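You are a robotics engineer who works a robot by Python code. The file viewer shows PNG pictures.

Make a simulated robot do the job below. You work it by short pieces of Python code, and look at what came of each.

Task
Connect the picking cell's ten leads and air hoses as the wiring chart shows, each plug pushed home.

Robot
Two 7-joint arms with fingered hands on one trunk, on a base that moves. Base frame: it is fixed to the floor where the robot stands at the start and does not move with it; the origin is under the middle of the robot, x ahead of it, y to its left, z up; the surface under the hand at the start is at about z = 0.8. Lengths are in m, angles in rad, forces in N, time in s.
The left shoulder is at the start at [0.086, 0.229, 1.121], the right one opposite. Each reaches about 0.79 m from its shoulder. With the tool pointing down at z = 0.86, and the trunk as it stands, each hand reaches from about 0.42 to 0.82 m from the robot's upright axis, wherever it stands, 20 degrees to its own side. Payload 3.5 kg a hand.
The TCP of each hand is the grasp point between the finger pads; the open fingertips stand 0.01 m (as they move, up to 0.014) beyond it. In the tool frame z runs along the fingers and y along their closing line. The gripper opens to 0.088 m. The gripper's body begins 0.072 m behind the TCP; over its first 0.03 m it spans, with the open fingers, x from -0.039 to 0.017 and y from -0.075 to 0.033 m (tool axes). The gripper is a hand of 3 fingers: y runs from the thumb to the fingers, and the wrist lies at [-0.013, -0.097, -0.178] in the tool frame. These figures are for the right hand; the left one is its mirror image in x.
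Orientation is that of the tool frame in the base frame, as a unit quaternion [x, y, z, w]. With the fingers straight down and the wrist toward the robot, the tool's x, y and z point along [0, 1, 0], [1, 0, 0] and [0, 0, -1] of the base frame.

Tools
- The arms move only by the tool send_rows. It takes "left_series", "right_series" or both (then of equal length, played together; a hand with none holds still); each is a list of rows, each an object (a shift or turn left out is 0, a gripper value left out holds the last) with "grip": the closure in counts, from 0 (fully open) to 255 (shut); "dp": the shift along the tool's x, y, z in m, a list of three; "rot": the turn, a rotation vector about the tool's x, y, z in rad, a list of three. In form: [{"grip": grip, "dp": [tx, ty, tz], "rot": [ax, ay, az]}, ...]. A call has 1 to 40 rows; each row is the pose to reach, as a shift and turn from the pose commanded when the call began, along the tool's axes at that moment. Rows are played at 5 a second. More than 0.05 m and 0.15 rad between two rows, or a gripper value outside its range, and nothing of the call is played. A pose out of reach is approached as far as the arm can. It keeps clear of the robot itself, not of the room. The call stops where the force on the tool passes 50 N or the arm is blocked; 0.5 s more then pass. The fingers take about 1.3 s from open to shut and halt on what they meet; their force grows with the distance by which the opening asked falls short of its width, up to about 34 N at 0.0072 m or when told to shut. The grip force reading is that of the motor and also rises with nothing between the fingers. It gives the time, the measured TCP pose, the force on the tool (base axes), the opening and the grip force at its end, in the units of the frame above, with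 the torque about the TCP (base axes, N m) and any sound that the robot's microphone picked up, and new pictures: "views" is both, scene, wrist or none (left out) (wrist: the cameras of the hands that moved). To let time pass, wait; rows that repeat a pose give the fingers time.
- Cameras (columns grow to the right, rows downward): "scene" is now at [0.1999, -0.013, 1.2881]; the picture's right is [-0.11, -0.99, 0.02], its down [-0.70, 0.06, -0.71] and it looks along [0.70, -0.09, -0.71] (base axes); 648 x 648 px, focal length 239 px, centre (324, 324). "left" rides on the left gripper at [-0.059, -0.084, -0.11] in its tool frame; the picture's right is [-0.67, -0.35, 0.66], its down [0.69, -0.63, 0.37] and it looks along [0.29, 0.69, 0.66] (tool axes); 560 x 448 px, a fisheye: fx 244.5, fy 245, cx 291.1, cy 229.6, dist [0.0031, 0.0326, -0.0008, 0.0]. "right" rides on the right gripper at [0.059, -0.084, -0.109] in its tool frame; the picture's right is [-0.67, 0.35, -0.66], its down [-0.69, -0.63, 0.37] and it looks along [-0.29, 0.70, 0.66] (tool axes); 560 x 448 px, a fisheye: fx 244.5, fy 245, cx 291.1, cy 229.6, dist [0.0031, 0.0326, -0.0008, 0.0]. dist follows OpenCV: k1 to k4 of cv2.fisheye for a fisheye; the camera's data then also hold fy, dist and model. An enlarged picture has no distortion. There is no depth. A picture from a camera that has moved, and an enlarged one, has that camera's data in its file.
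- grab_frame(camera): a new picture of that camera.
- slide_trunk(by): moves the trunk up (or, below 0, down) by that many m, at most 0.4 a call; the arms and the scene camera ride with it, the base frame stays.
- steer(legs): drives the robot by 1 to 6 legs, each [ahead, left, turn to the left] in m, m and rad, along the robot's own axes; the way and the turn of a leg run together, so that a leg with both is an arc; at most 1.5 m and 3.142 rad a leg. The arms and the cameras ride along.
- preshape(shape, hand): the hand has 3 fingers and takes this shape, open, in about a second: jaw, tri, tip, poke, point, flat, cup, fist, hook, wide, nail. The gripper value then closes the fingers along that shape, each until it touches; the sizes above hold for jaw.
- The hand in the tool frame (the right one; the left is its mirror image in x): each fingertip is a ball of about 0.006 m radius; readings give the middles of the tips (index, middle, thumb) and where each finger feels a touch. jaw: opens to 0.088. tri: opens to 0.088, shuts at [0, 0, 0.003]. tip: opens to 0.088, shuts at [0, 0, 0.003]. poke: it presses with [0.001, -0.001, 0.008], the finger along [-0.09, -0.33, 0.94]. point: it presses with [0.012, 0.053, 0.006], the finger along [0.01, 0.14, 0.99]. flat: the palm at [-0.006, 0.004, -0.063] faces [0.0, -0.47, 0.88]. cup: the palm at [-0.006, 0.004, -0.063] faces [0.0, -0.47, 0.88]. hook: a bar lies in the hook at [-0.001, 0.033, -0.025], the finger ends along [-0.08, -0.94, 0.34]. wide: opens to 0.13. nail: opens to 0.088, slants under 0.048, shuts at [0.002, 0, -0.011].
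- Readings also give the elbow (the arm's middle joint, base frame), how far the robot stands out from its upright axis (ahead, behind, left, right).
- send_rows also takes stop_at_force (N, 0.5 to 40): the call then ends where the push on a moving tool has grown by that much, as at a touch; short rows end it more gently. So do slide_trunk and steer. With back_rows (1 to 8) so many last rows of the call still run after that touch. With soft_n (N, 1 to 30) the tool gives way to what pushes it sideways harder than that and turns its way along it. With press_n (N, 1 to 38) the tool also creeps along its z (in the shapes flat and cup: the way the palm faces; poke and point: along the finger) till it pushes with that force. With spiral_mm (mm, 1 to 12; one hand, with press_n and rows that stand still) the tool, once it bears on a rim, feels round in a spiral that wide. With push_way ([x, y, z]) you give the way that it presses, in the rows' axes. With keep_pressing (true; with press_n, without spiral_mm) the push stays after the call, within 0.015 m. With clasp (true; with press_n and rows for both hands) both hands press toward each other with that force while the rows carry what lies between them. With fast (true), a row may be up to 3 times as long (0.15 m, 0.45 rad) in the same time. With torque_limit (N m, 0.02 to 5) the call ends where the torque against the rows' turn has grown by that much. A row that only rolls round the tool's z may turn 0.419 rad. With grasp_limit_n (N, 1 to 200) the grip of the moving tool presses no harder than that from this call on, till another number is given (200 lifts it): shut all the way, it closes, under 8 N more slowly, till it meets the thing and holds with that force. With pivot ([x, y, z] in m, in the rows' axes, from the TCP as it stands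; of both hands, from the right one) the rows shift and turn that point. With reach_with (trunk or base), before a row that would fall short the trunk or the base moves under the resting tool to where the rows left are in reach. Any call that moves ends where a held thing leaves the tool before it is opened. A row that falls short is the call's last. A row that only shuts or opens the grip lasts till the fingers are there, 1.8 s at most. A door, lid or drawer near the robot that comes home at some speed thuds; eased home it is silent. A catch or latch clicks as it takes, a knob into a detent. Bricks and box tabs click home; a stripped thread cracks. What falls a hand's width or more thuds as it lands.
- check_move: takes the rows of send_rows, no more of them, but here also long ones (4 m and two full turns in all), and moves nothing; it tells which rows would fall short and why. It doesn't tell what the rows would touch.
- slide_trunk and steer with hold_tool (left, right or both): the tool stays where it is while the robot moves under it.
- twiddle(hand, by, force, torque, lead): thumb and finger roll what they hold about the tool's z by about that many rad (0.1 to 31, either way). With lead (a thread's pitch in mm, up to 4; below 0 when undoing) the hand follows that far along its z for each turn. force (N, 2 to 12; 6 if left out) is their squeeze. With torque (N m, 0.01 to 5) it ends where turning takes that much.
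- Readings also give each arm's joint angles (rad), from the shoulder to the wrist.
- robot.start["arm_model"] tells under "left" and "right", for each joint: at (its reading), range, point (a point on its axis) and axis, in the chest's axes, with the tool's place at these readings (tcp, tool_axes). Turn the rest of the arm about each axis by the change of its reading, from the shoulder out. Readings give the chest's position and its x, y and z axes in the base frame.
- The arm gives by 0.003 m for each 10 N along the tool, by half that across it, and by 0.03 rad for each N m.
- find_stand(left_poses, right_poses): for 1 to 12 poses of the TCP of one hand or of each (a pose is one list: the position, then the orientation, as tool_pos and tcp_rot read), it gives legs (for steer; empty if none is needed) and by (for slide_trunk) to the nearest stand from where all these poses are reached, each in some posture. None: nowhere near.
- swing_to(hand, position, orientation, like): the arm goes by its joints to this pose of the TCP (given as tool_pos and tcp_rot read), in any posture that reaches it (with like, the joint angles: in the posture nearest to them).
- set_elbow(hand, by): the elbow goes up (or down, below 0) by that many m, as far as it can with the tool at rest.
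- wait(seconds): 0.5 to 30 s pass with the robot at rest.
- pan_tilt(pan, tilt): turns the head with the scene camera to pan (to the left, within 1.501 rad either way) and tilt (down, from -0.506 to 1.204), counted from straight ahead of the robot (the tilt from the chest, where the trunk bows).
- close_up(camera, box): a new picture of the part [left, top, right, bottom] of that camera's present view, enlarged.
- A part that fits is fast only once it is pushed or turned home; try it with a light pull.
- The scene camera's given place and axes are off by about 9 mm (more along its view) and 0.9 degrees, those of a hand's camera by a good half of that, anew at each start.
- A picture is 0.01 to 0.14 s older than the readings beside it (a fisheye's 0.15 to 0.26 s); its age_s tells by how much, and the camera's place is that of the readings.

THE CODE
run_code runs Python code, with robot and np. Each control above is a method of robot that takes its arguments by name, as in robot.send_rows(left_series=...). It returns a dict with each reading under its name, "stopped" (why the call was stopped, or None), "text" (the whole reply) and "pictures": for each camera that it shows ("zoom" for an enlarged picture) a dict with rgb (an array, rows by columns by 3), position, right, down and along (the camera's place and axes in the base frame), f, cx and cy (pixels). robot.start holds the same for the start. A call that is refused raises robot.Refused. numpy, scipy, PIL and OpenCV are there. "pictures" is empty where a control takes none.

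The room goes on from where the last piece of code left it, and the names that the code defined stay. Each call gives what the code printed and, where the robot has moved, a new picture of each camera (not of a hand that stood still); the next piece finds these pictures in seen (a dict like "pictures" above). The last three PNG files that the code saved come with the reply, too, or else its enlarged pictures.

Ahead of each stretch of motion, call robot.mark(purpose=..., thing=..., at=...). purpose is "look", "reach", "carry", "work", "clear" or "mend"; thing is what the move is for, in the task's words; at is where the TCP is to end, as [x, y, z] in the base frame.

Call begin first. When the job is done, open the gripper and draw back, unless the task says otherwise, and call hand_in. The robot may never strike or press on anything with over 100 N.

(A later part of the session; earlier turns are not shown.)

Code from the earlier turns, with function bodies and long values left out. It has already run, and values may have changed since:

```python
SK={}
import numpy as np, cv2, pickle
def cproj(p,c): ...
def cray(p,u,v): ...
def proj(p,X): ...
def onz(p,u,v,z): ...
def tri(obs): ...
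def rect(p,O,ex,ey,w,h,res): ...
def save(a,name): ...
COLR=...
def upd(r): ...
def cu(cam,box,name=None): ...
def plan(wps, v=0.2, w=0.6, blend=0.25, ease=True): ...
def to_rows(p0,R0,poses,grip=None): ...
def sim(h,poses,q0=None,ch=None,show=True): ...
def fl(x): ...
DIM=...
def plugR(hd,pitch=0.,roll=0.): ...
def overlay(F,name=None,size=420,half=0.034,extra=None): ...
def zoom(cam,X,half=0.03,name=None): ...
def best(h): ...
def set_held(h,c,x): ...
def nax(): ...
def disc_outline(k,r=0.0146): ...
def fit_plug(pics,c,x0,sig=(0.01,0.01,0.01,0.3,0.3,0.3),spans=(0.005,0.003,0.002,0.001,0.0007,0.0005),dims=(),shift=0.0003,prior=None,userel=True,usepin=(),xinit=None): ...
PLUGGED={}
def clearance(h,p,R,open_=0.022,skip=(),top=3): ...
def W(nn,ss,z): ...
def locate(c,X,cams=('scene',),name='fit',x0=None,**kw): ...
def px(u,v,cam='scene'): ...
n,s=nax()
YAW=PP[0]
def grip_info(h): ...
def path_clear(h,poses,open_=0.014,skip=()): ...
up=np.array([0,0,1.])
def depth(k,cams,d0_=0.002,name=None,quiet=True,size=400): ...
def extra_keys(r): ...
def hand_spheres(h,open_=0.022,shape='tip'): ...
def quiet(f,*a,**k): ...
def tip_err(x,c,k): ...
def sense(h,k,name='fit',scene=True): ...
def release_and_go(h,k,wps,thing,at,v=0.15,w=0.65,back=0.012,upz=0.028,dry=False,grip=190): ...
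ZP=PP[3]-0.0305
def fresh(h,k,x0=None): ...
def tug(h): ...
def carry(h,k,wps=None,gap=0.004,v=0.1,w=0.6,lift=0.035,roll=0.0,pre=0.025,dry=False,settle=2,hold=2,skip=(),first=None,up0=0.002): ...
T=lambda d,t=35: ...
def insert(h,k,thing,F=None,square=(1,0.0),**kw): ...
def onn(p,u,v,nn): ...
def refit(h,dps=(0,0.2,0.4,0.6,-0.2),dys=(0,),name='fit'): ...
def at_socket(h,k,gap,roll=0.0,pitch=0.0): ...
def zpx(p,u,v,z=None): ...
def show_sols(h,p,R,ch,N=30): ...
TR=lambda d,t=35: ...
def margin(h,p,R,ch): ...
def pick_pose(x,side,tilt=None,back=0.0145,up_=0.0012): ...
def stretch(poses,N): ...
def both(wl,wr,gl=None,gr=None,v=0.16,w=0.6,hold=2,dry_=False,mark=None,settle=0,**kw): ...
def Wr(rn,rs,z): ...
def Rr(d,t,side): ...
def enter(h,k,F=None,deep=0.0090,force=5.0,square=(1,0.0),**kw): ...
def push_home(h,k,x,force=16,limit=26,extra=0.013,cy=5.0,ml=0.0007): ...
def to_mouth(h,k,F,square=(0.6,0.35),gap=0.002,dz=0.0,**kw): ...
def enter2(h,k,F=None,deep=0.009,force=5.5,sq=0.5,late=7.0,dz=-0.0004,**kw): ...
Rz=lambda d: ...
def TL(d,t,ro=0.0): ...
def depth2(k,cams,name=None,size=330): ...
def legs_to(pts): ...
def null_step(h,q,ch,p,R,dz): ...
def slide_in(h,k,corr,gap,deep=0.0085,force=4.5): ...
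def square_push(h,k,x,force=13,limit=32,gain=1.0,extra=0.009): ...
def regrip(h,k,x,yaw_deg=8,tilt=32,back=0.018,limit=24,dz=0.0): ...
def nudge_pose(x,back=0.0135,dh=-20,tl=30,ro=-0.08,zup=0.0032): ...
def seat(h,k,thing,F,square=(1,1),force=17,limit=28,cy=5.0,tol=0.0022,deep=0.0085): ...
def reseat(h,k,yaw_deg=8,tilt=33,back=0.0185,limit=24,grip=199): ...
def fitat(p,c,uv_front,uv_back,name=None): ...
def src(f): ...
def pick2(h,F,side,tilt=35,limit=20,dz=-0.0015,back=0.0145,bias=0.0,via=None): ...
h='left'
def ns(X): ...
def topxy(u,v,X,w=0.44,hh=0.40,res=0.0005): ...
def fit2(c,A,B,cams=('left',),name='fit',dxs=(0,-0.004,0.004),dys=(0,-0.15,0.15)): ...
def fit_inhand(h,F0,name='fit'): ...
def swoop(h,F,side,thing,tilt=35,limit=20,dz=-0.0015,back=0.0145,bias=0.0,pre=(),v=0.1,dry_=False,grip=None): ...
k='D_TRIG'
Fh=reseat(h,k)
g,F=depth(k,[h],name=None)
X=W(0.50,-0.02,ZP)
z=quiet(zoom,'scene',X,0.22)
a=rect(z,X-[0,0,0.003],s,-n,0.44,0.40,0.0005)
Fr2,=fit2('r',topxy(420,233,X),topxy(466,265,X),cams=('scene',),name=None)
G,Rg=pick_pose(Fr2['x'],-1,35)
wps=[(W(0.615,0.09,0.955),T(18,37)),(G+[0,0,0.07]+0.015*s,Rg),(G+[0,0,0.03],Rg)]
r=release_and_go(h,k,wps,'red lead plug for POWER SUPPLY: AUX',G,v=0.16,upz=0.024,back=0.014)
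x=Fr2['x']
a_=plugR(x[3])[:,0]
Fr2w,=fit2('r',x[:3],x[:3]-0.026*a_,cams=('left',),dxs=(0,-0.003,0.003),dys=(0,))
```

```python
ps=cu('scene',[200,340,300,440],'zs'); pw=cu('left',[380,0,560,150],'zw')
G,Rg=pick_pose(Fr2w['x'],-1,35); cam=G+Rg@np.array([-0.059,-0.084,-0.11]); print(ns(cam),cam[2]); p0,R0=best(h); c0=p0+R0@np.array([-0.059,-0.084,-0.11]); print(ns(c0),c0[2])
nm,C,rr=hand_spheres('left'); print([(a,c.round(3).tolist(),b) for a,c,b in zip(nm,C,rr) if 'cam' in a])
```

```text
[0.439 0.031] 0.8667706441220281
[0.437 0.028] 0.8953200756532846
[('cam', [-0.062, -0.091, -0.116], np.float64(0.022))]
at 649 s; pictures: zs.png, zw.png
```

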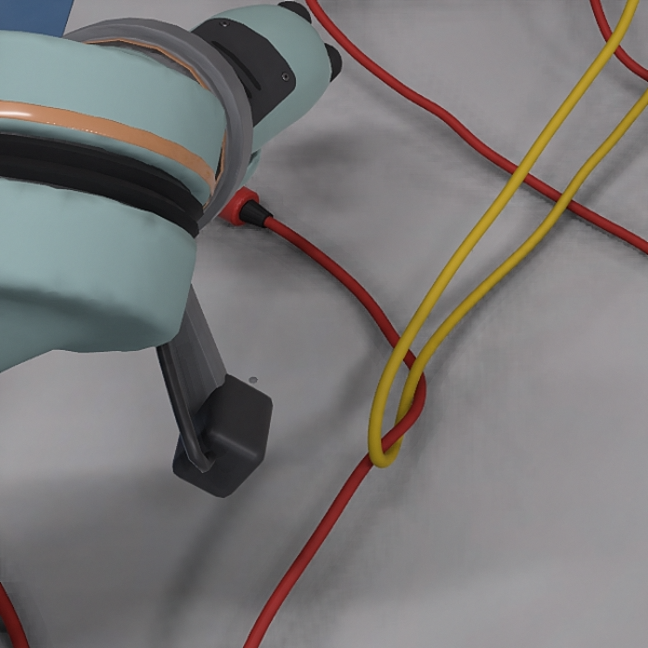

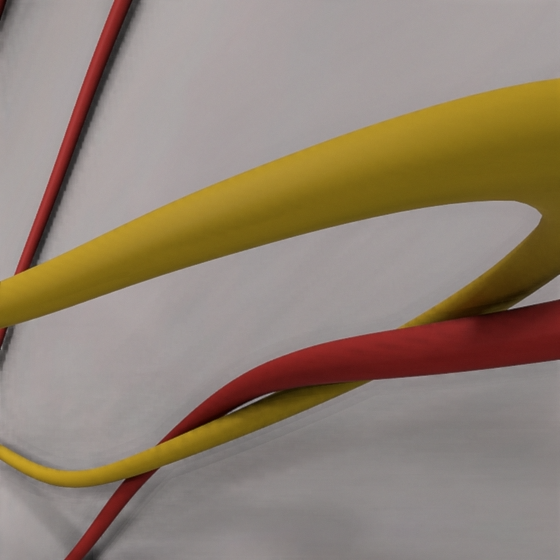

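```python
def settle_pick(h,F,side,thing,tilt=35,limit=20,dz=-0.0012,back=0.0145,bias=0.0):
    G,Rg=pick_pose(F['x'],side,tilt,back); G=G+Rg[:,1]*bias; p0,R0=best(h)
    poses=plan([(p0,R0),(G+[0,0,0.010],Rg)],v=0.06)
    poses+=[(G+[0,0,z_],Rg) for z_ in (0.005,0.001,dz,dz)]
    rows=to_rows(p0,R0,poses); rows+=[dict(rows[-1],grip=255)]*4
    c=robot.check_move(**{h+'_series':rows})
    if 'every row is in reach' not in c['text']: print(c['text'][:400]); return None
    robot.mark(purpose='reach',thing=thing,at=fl(G))
    r=upd(robot.send_rows(**{h+'_series':rows},grasp_limit_n=limit)); print(len(rows),r['stopped'],extra_keys(r),'tcp err',((best(h)[0]-G)*1000).round(1))
    return fit_inhand(h,F)
Fh=settle_pick('left',Fr2w,-1,'red lead plug for POWER SUPPLY: AUX',limit=21,back=0.0155)
```

```text
fix l232 [ 1.  -1.4  0.6 -1.  -1.1 -0.6] ['AUX', 'V_POW', 'V_STR', 'D_OUT', 'D_POW', 'D_TRIG'] rms 0.29
12 None {'stops so far': 1} tcp err [ 0.5 -0.1 -0.4]
moved [-0.9 -1.6  0.1] [-0.4  0.2  0. ] ['b0 38/38 0.03', 'r0 45/46 0.03']
gf 21.6 w 0.0132 F [1.2, 1.4, 4.4]
   idx tip [-16.1  -9.    0.2] touch [-14.5  -8.   -0.6]
   mid tip [-38.4   2.9  47.3] touch None
   th tip [-15.6   9.8   2.7] touch [-16.1   6.8   2. ]
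at 653 s; pictures: scene, left, fit.png
```

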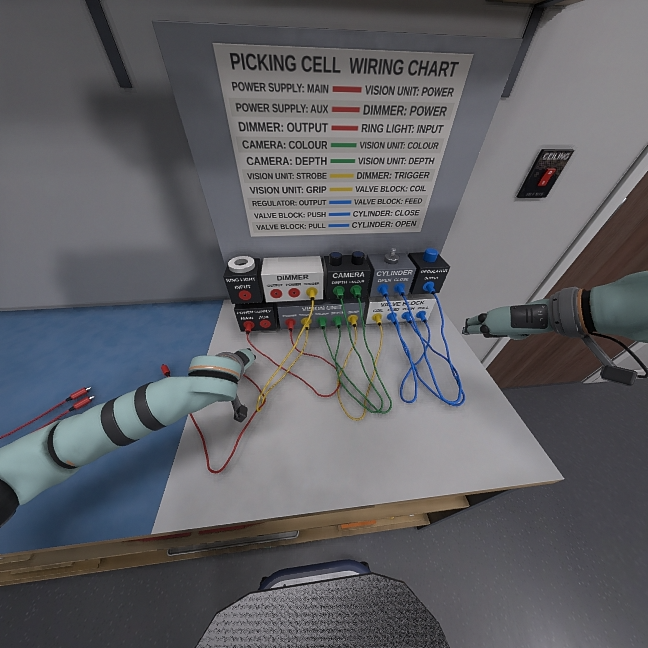

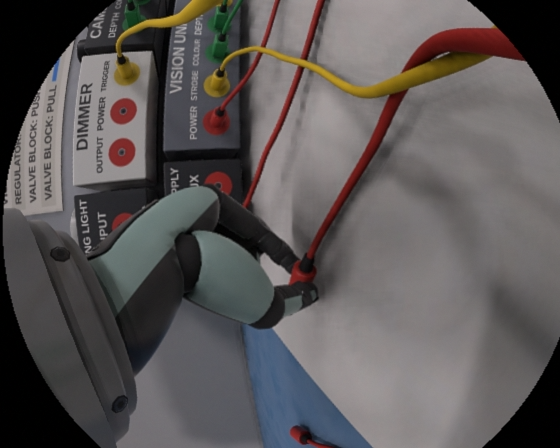

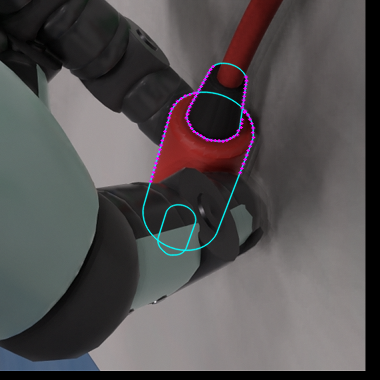

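```python
k='AUX'; p0,R0=best(h)
first=[(p0+[0,0,0.026]+0.004*s,T(48,36))]
wps=[(W(0.595,0.028,0.852),T(22,38))]
robot.mark(purpose='carry',thing='red lead plug to POWER SUPPLY: AUX',at=fl(at_socket(h,k,0.007)[0]))
r=carry(h,k,wps,gap=0.007,v=0.08,w=0.5,first=first,pre=0.022,settle=1,up0=0.0015)
print(r['stopped'],extra_keys(r),r['left_gripper_force'],r['left_width'])
refit(h,name=None); Fh=sense(h,k,scene=False); grip_info(h)
```

```text
rows 15 clear [(11, 'th2', 'plug_MAIN'), (17, 'th', 'plug_MAIN'), (19, 'th3', 'plug_MAIN'), (25, 'idx', 'units')] home [('th', 'units', 8), ('idx', 'units', 9), ('th2', 'plug_MAIN', 11), ('th2', 'units', 15)]
None {'stops so far': 1} 9.5 0.0113
yaw 9.3 pitch 1.1 roll 0.1 lean in hand 33.1 ['b0 37/39 0.03', 'r0 43/43 0.03']
W tip gap 7.6 right -4.9 up -2.0 mm; yaw 9.3 pitch 1.1 roll 0.1 ['b0 36/37 0.02', 'r0 44/44 0.04']
F [-0.04, 0.0, -0.69] gf 9.5 tips [[-0.8, 10.2, 3.4], [-2.9, -10.4, 1.8]] {'stops so far': 1}
gf 9.5 w 0.0113 F [0.7, -0.1, -0.1]
   idx tip [-15.8  -9.8   1.6] touch [-15.8  -5.8   1.4]
   mid tip [-36.9   5.6  50.9] touch None
   th tip [-15.2  11.    1.8] touch [-15.5   6.7   3. ]
at 657 s; pictures: scene, left, fit.png
```

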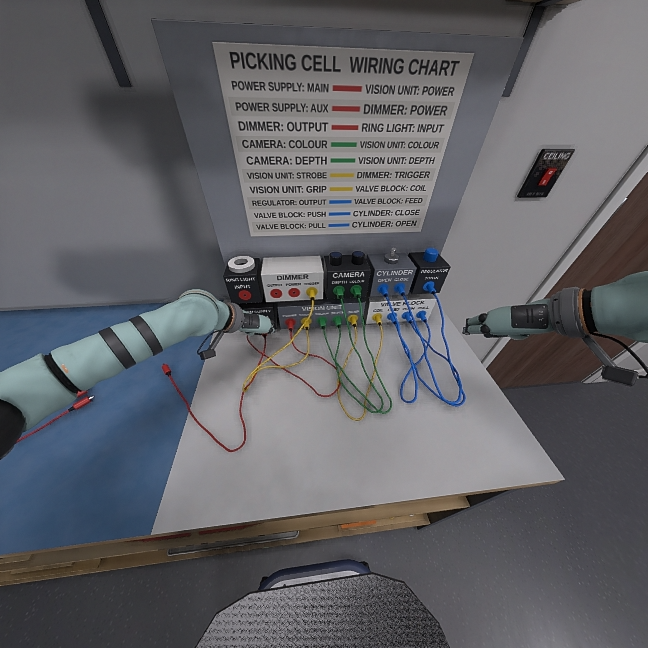

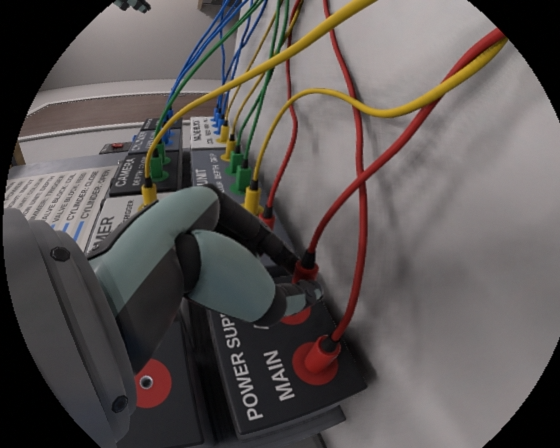

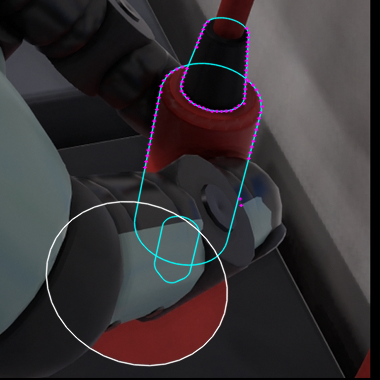

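```python
pe,Re=at_socket(h,k,-0.0095); c1=clearance(h,pe,Re,0.014,top=3); c2=clearance(h,pe,Rz(-5)@Re,0.014,top=3); print(c1,c2)
if c2[0][2]>=3:
    F,ok=seat(h,k,'red plug into POWER SUPPLY: AUX',Fh,square=(0.85,0.8),force=16,limit=26,cy=4,deep=0.006); print(ok)
```

```text
[('th', 'units', 6), ('idx', 'units', 10), ('th2', 'units', 11)] [('th', 'units', 5), ('th2', 'units', 9), ('th2', 'plug_MAIN', 11)]
   tip gap 1.4 right 2.4 up 1.2 mm; yaw -2.6 pitch 1.9 roll -0.0 ['b0 39/39 0.03', 'r0 43/43 0.04']
HOLD None
False
at 658 s; pictures: scene, left, fit.png
```

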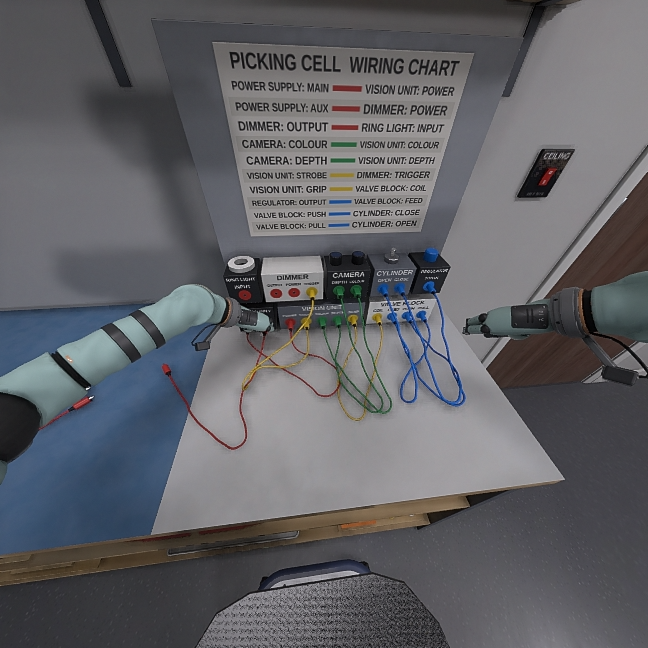

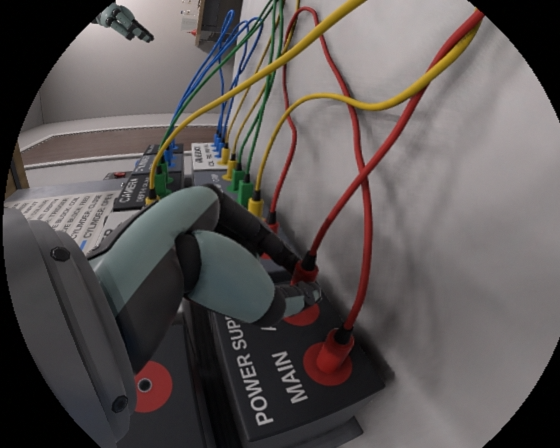

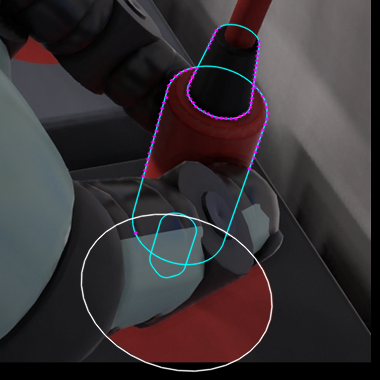

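```python
def finish(h,k,deep=0.006,force=16,limit=26,cy=4,gain=0.85,dz=0.0):
    c=COLR[k]; F=fresh(h,k); e=tip_err(F['x'],c,k)
    if np.hypot(e[1],e[2])>0.004 or e[0]<0.0005: print('HOLD'); overlay(F,'fit',size=380,half=0.028,extra=[disc_outline(k)]); return F,False
    F,ok=slide_in(h,k,-gain*(e[1]*s+e[2]*up)+dz*up,e[0],deep=deep)
    if not ok: print('NOT IN'); return F,False
    r=push_home(h,k,F['x'],force=force,limit=limit,cy=cy)
    g,F=depth(k,[h],name='fit'); quiet(set_held,h,c,F['x']); grip_info(h)
    return F,('heard' in r and g<0.0014)
F,ok=finish(h,k); print(ok)
```

```text
tip gap 1.4 right 2.5 up 1.2 mm; yaw -2.7 pitch 1.8 roll -0.0 ['b0 39/39 0.03', 'r0 43/43 0.04']
slide: stopped in row 7 (left hand): the force  8 F [-1.3, 1.0, -0.1] gf 19.7 [-0.0004, -0.0089, 0.0026] {'stops so far': 1}
   tip gap -2.5 right -0.6 up 0.5 mm; yaw -3.1 pitch 2.9 roll 0.0 ['b0 39/41 0.03', 'r0 43/44 0.03']
NOT IN
False
at 660 s; pictures: scene, left, fit.png
```

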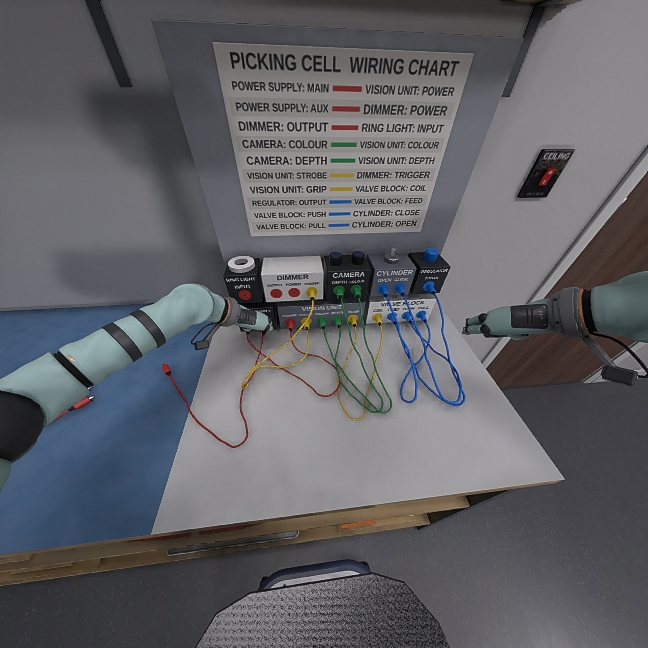

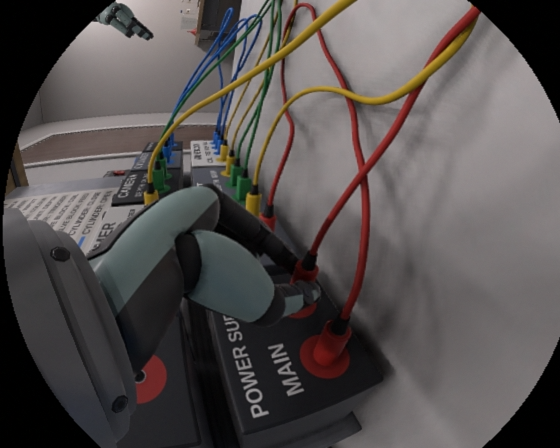

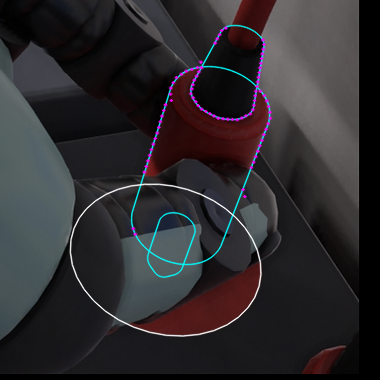

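```python
r=push_home(h,k,F['x'],force=17,limit=28,cy=4)
g,F=depth(k,[h],name='fit'); quiet(set_held,h,'r',F['x']); grip_info(h)
```

```text
stopped in row 10 (left hand): the force F [-7.5, 2.9, 1.2] gf 28.3 {'heard': 'snap', 'stops so far': 1}
AUX shoulder gap 0.5 mm +-0.29 ['b0 37/38 0.05', 'r0 45/45 0.04']
gf 28.3 w 0.008 F [-7.5, 2.9, 1.2]
   idx tip [-14.   -8.    1.9] touch [-13.8  -6.3   2.5]
   mid tip [-34.5   6.6  51.7] touch None
   th tip [-14.   10.2   1.9] touch [-13.8   8.5   2.4]
at 662 s; pictures: scene, left, fit.png
```

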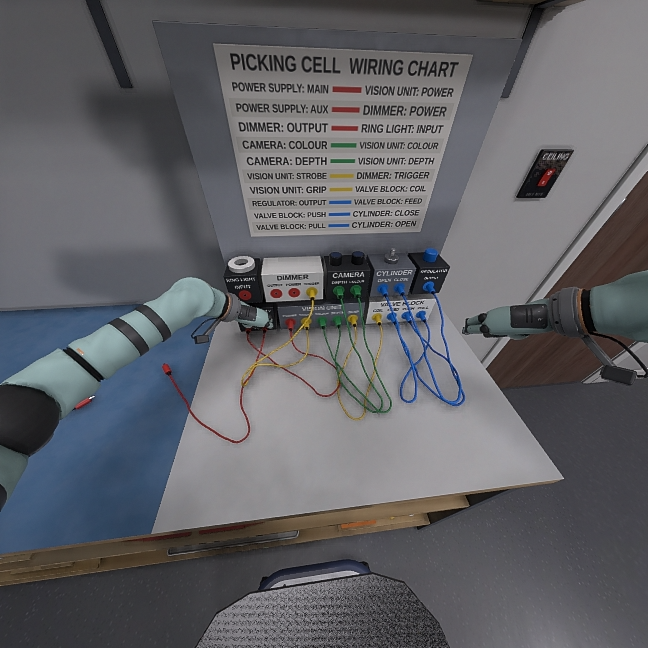

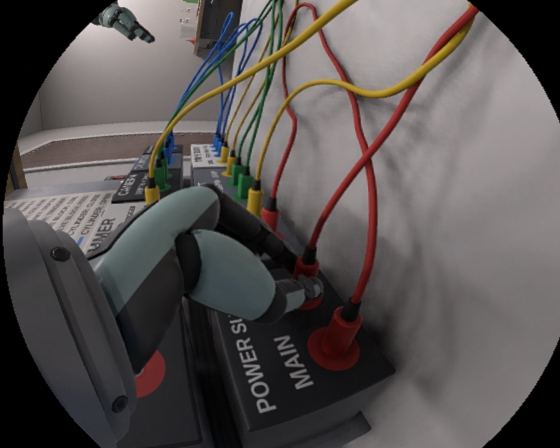

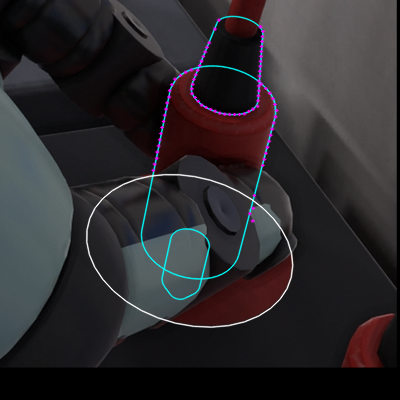

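```python
PLUGGED[k]='R2a'
robot.mark(purpose='work',thing='light pull on the plug in POWER SUPPLY: AUX',at=fl(best(h)[0]))
tug(h); g,F=depth(k,[h],name=None); print(g)
X=W(0.55,-0.15,ZP); z=quiet(zoom,'scene',X,0.12); a=rect(z,X-[0,0,0.003],s,-n,0.24,0.24,0.0005); save(a,'top')
Fr1=locate('r',px(167,370),cams=('scene',),name='fit')
x=Fr1['x']; print(ns(x[:3]),np.degrees(x[3]-YAW))
```

```text
tug 2.7 N {'stops so far': 1}
AUX shoulder gap -0.1 mm +-0.29 ['b0 36/38 0.03', 'r0 43/43 0.04']
-0.00012284444468677215
front [0.6232 0.0891 0.8062] hd,pitch,roll [26.7 -0.3  0. ] sd [0.68 0.46 0.62] [0.1 0.3 0. ] inl ['b0 76/77 0.09', 'r0 41/44 0.04'] sh [[0.0, 0.2]]
  n 0.601 s -0.187 hd rel 35.8
[ 0.601 -0.187] 35.81941789164978
at 663 s; pictures: scene, top.png, fit.png
```

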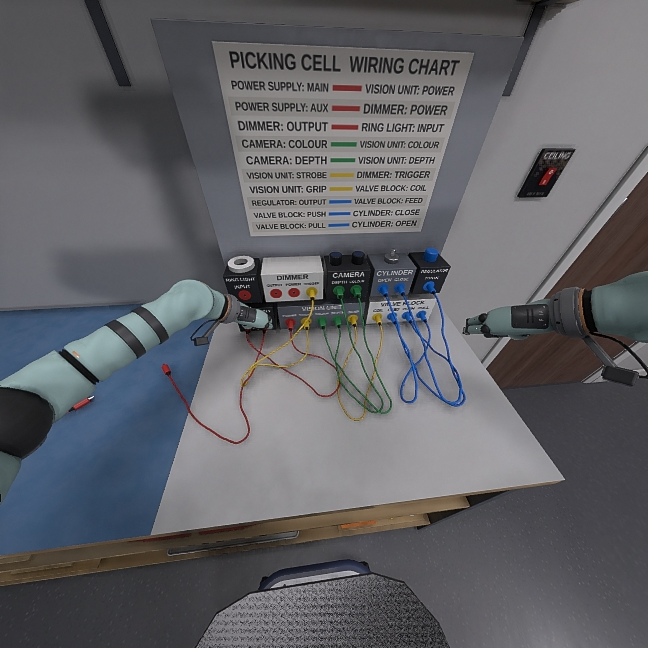

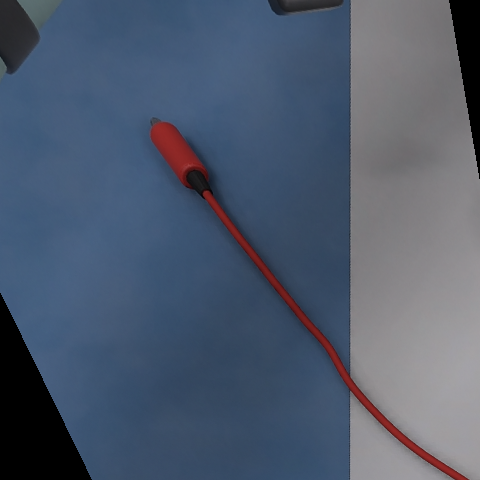

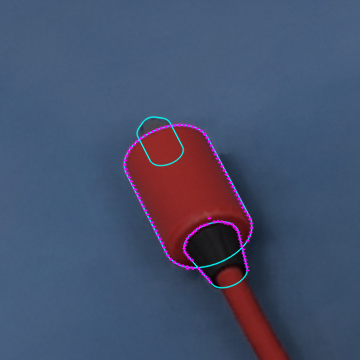

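```python
G,Rg=pick_pose(Fr1['x'],-1,35,0.0155)
wps=[(W(0.635,0.0,0.895),T(2,36)),(G+[0,0,0.055]+0.02*s,T(33,35)),(G+[0,0,0.028],Rg)]
r=release_and_go(h,k,wps,'red lead plug for DIMMER: POWER',G,v=0.15,upz=0.03,back=0.012)
print(r['stopped'],extra_keys(r))
x=Fr1['x']; a_=plugR(x[3])[:,0]
Fr1w,=fit2('r',x[:3],x[:3]-0.026*a_,cams=('left',),dxs=(0,-0.003,0.003),dys=(0,))
```

```text
rows 12 clear [(40, 'idx', 'plug_MAIN'), (42, 'th', 'plug_MAIN'), (47, 'pip', 'table'), (49, 'idx', 'units')]
None {'stops so far': 1}
left r n 0.6004 s -0.1859 z 0.8068 hd 35.8 pitch 0.3 ['b0 79/79 0.02', 'r0 44/46 0.04']
at 668 s; pictures: scene, left, fit.png
```

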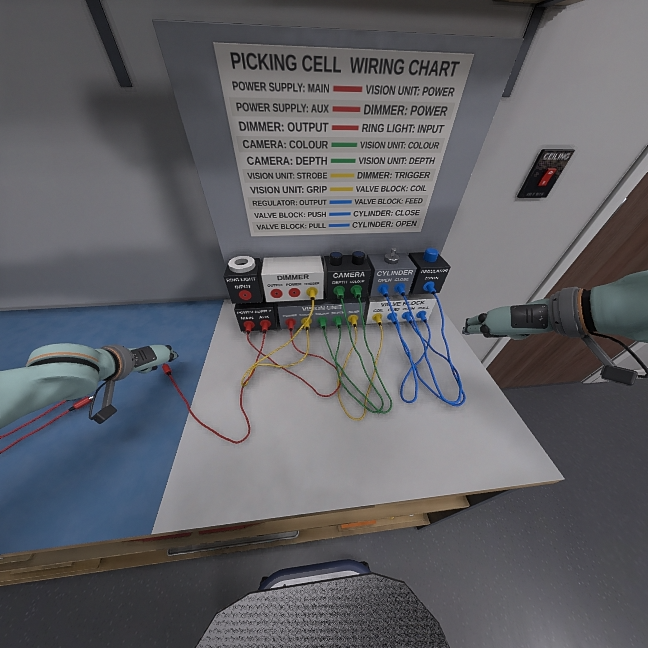

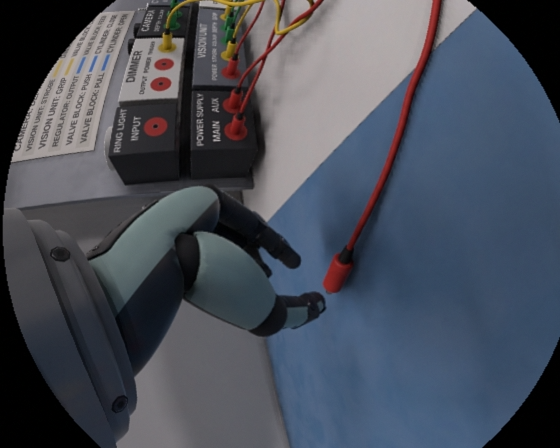

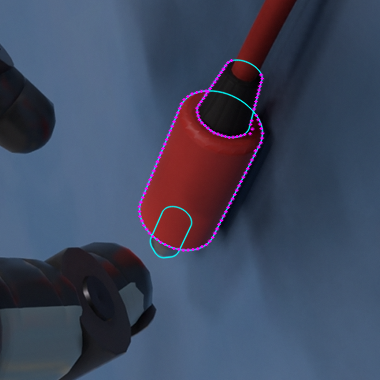

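```python
Fh=settle_pick('left',Fr1w,-1,'red lead plug for DIMMER: POWER',limit=22,back=0.0162,dz=-0.0014,bias=-0.0005)
```

```text
fix l240 [ 1.1 -1.4 -1.1 -1.  -0.6 -0. ] ['MAIN', 'AUX', 'RING', 'D_OUT', 'V_POW', 'V_STR'] rms 0.15
11 None {'stops so far': 1} tcp err [-1.  -2.7 -0.2]
moved [-0.6 -2.5  0.6] [-3.8  0.4  0. ] ['b0 37/39 0.04', 'r0 42/44 0.06']
gf 22.5 w 0.0134 F [-0.9, 0.2, 3.4]
   idx tip [-19.1  -9.1   0.6] touch [-18.4  -6.1   1. ]
   mid tip [-40.6  -0.1  47.3] touch None
   th tip [-18.9   9.7   2.9] touch [-19.1   5.9   1.4]
at 671 s; pictures: scene, left, fit.png
```

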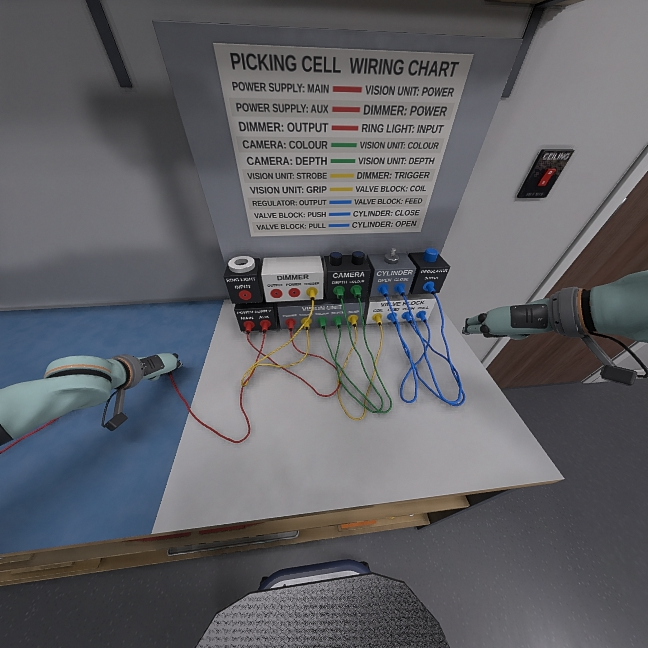

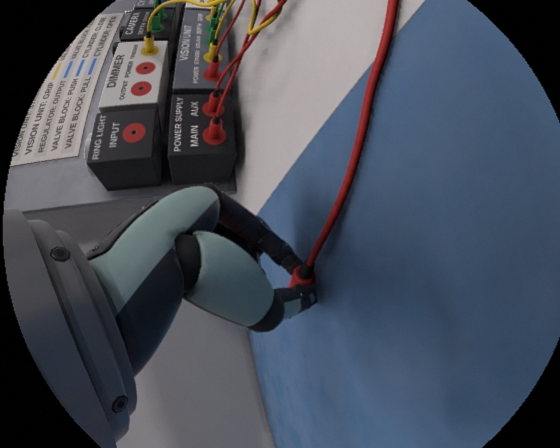

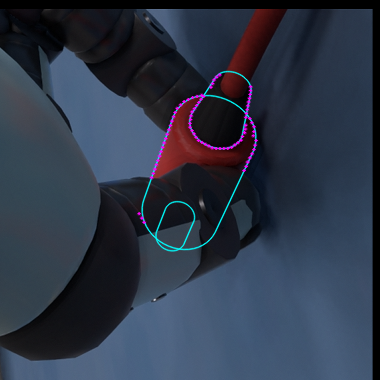

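```python
k='D_POW'; p0,R0=best(h)
first=[(p0+[0,0,0.03]+0.012*s-0.004*n,R0)]
wps=[(W(0.595,-0.08,0.895),T(24,38)),(W(0.61,0.06,0.945),T(8,39))]
def carry2(h,k,first,wps,gap=0.008,v=0.1,w=0.6,pitch=-0.06,pre=0.02,yaw=0.0,dry_=False):
    p0,R0=best(h); pe,Re=at_socket(h,k,gap,0.0,pitch)
    wp=[(p0+[0,0,0.0015],R0)]+first+list(wps)+[(pe-pre*n+[0,0,0.003],Re),(pe,Re)]
    poses=[wp[0]]+plan(wp,v,w); print('rows',len(poses),'clear',path_clear(h,poses[6:]),'home',clearance(h,*at_socket(h,k,-DIM[COLR[k]]['Lp']),0.014,top=3))
    rows=to_rows(p0,R0,poses+[poses[-1]]*2); c=robot.check_move(**{h+'_series':rows})
    if dry_ or 'every row is in reach' not in c['text']: print(c['text']); sim(h,poses); return None
    return upd(robot.send_rows(**{h+'_series':rows}))
robot.mark(purpose='carry',thing='red lead plug to DIMMER: POWER',at=fl(at_socket(h,k,0.008)[0]))
r=carry2(h,k,first,wps,gap=0.008,v=0.105)
print(r['stopped'],extra_keys(r),r['left_gripper_force'],r['left_width'])
refit(h,name=None); Fh=sense(h,k,scene=False); grip_info(h)
```

```text
rows 22 clear [(11, 'dip', 'plug_D_TRIG'), (14, 'pip', 'plug_D_TRIG'), (18, 'idx', 'plug_D_TRIG'), (29, 'idx', 'units')] home [('pip', 'plug_D_TRIG', 6), ('dip', 'plug_D_TRIG', 10), ('idx', 'units', 11)]
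None {'stops so far': 1} 9.4 0.0133
yaw -1.2 pitch -22.7 roll 0.3 lean in hand 53.4 ['b0 35/67 0.28', 'r0 13/18 0.15']
W tip gap 10.7 right -3.7 up -7.1 mm; yaw 7.7 pitch -20.3 roll 0.3 ['b0 37/65 0.28', 'r0 11/15 0.13']
F [0.04, 0.15, -0.28] gf 9.4 tips [[-1.6, 8.4, 2.0], [-0.2, -10.8, 1.8]] {'stops so far': 1}
gf 9.4 w 0.0133 F [-0.1, 0.5, -0.3]
   idx tip [-17.8  -9.6  -3. ] touch [-18.3  -6.7  -4.2]
   mid tip [-50.7   1.8  36. ] touch None
   th tip [-15.9   9.5  -1.3] touch [-16.2   5.6  -3.2]
at 681 s; pictures: scene, left, fit.png
```

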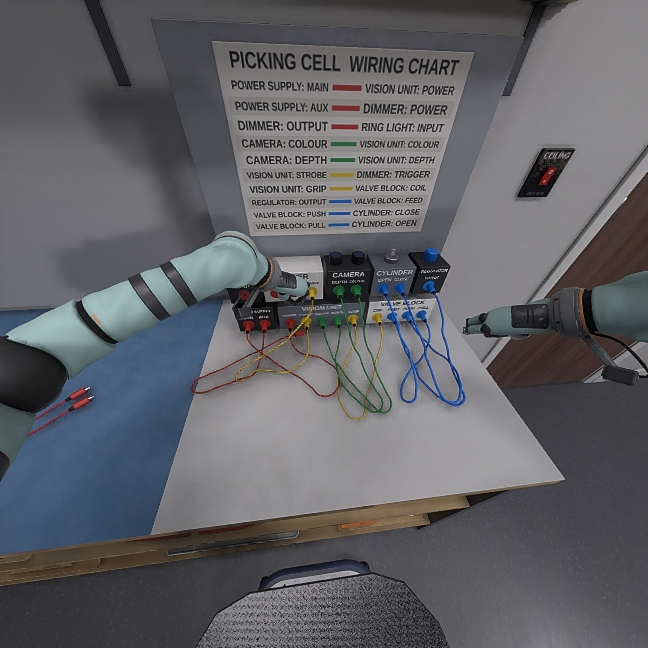

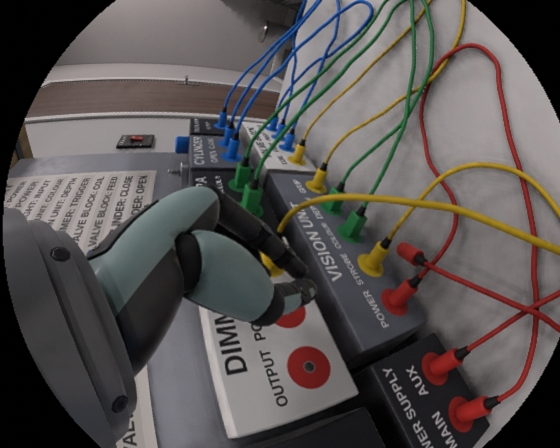

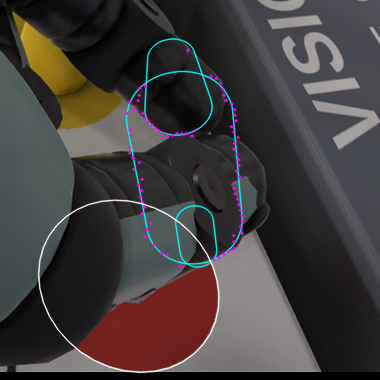

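```python
r=upd(robot.wait(seconds=0.5)); print(r['left_fingertips'],r['left_gripper_force'],r['left_width'],extra_keys(r))
ps=cu('scene',[230,290,350,410],'zs'); pw=cu('left',[340,190,520,334],'zw')
```

```text
[[-0.0016, 0.0034, 0.0028], [0.0079, -0.0037, -0.0406], [-0.0006, -0.004, 0.0019]] 21.9 0.0 {'stops so far': 1}
at 681 s; pictures: scene, left, zs.png, zw.png
```

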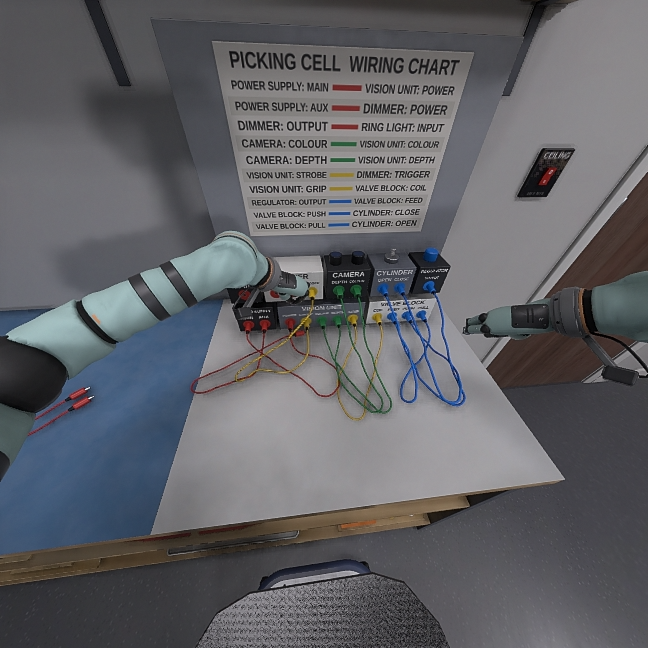

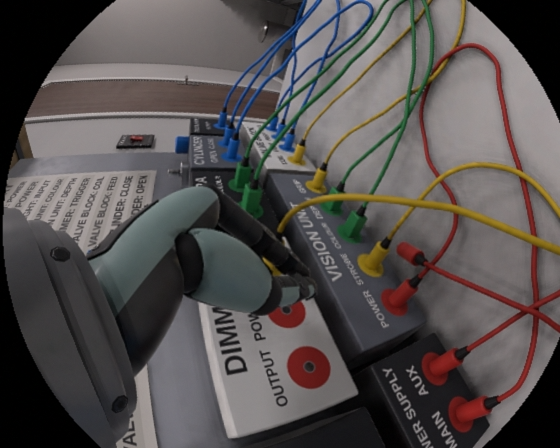

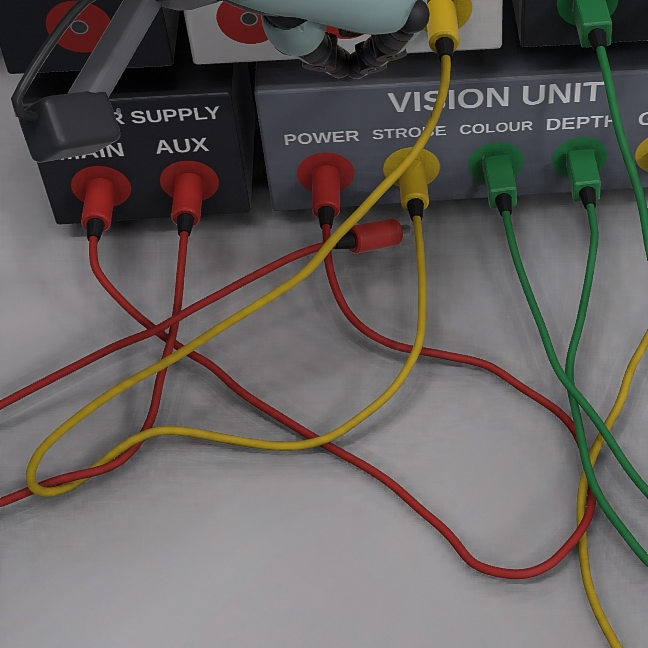

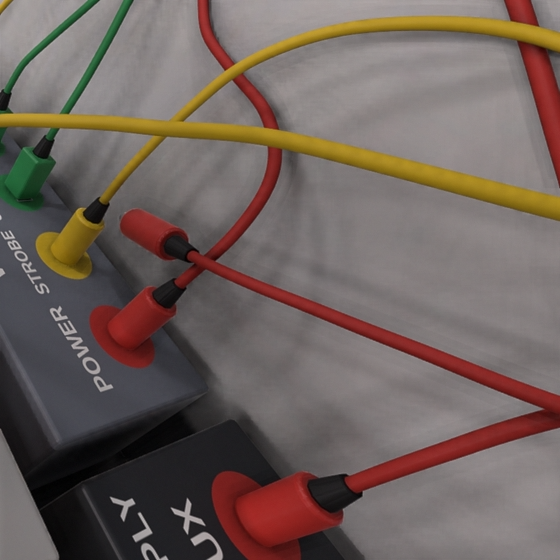

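```python
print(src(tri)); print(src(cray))
def tri2(pa,uva,pb,uvb):
    A=np.zeros((3,3)); b=np.zeros(3); L=[]
    for p,uv in((pa,uva),(pb,uvb)):
        X1=zpx(p,*uv,0.80); X2=zpx(p,*uv,0.85); d=(X2-X1)/np.linalg.norm(X2-X1); M=np.eye(3)-np.outer(d,d); A+=M; b+=M@X1; L.append((M,X1))
    X=np.linalg.solve(A,b); return X,[round(np.linalg.norm(M@(X-o))*1000,1) for M,o in L]
for nm,a,b in [('front',(401,233),(130,222)),('rear',(355,239),(172,243)),('boot end',(335,243),(195,257)),('V_POW boot',(326,228),(180,287)),('V_STR boot',(417,217),(103,203)),('AUX boot',(184,232),(352,487))]:
    X,e=tri2(ps,a,pw,b); print(nm,ns(X),X[2].round(4),e)
```

```text
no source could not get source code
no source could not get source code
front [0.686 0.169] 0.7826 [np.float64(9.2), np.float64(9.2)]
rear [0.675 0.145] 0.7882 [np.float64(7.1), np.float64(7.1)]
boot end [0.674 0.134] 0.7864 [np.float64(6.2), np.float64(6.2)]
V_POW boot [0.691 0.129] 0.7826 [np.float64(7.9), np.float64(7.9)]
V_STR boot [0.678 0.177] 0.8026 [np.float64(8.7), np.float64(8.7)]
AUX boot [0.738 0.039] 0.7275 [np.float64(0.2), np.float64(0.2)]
at 681 s; pictures: none, as the robot has not moved
```

```python
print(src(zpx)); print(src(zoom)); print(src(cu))
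X0=W(0.64,0.145,0.82)
ps=zoom('scene',X0,0.045,'zs'); pw=zoom('left',X0,0.05,'zw')
for p_ in (ps,pw):
    print([np.round(cproj(p_,SK[k_]-0.036*n) if False else proj(p_,SK[k_]-0.036*n),1) for k_ in ('V_POW','V_STR')])
```

```text
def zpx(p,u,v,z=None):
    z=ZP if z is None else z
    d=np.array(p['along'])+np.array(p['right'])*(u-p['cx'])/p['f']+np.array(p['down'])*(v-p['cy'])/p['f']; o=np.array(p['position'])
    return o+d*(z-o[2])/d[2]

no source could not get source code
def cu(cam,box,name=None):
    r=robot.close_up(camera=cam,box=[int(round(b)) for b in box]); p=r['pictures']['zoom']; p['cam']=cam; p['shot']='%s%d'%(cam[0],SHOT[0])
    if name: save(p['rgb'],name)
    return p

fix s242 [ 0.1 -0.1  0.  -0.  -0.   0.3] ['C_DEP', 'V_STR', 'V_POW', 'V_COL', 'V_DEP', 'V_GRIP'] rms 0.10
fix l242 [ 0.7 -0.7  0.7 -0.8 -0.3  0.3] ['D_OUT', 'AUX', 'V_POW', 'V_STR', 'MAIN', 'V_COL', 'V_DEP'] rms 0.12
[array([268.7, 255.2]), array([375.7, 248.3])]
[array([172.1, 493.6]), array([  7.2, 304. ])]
at 681 s; pictures: zs.png, zw.png
```

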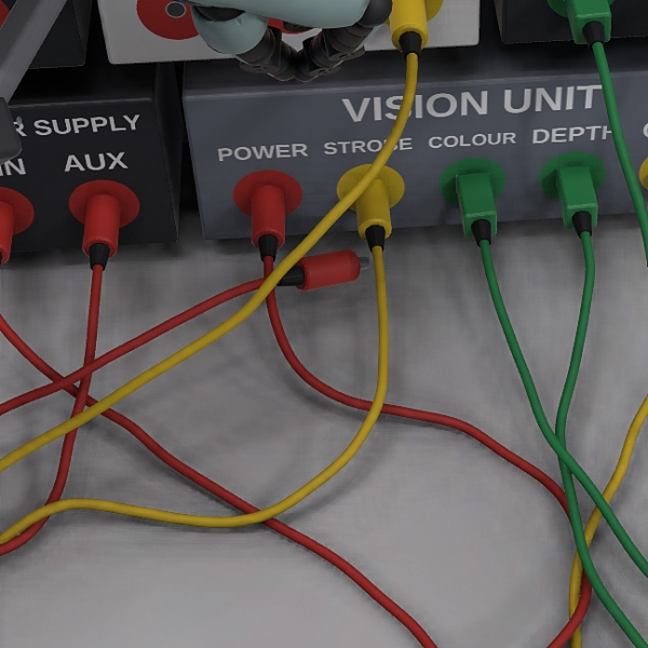

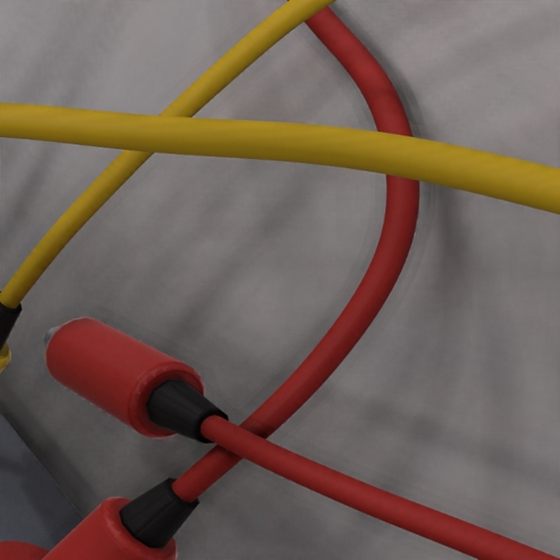

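```python
def tri3(obs):
    A=np.zeros((3,3)); b=np.zeros(3); L=[]
    for p,u,v in obs:
        X1=onz(p,u,v,0.80); X2=onz(p,u,v,0.85); d=(X2-X1)/np.linalg.norm(X2-X1); M=np.eye(3)-np.outer(d,d); A+=M; b+=M@X1; L.append((M,X1))
    X=np.linalg.solve(A,b); return X,[round(float(np.linalg.norm(M@(X-o))*1000),1) for M,o in L]
Q={}
for nm,a,b in [('front',(357,264),(72,345)),('rear',(303,273),(172,402)),('boot end',(281,279),(213,428)),('V_POW boot',(269,261),(185,490))]:
    X,e=tri3([(ps,*a),(pw,*b)]); print(nm,ns(X),X[2].round(4),e); Q[nm]=X
d=Q['front']-Q['boot end']; d/=np.linalg.norm(d); x0=np.r_[Q['front'],np.arctan2(d[1],d[0]),np.arcsin(d[2]),0]
p1=quiet(zoom,'scene',Q['rear'],0.03); p2=quiet(zoom,'left',Q['rear'],0.03)
Ff=fit_plug([p1,p2],'r',x0,sig=(.004,.004,.004,.2,.2,.05),spans=(0.003,0.002,0.001,0.0007,0.0005),shift=0.0003)
x=Ff['x']; print(ns(x[:3]),x[2],np.degrees(x[3]-YAW),np.degrees(x[4]),Ff['inl']); overlay(Ff,'fit')
pW=quiet(zoom,'left',W(0.59,0.03,0.82),0.08); save(pW['rgb'],'zw'); pS=quiet(zoom,'scene',W(0.57,0.02,0.82),0.14); save(pS['rgb'],'zs')
```

```text
front [0.666 0.159] 0.8248 [0.2, 0.2]
rear [0.655 0.137] 0.832 [1.0, 1.0]
boot end [0.651 0.128] 0.8344 [0.4, 0.4]
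V_POW boot [0.661 0.124] 0.8352 [0.1, 0.1]
[0.666 0.157] 0.8245365562769228 -61.66558640976583 -18.348719387323417 ['b0 69/71 0.10', 'r0 21/41 0.24', 'b1 79/79 0.02', 'r1 44/47 0.06']
at 681 s; pictures: fit.png, zw.png, zs.png
```

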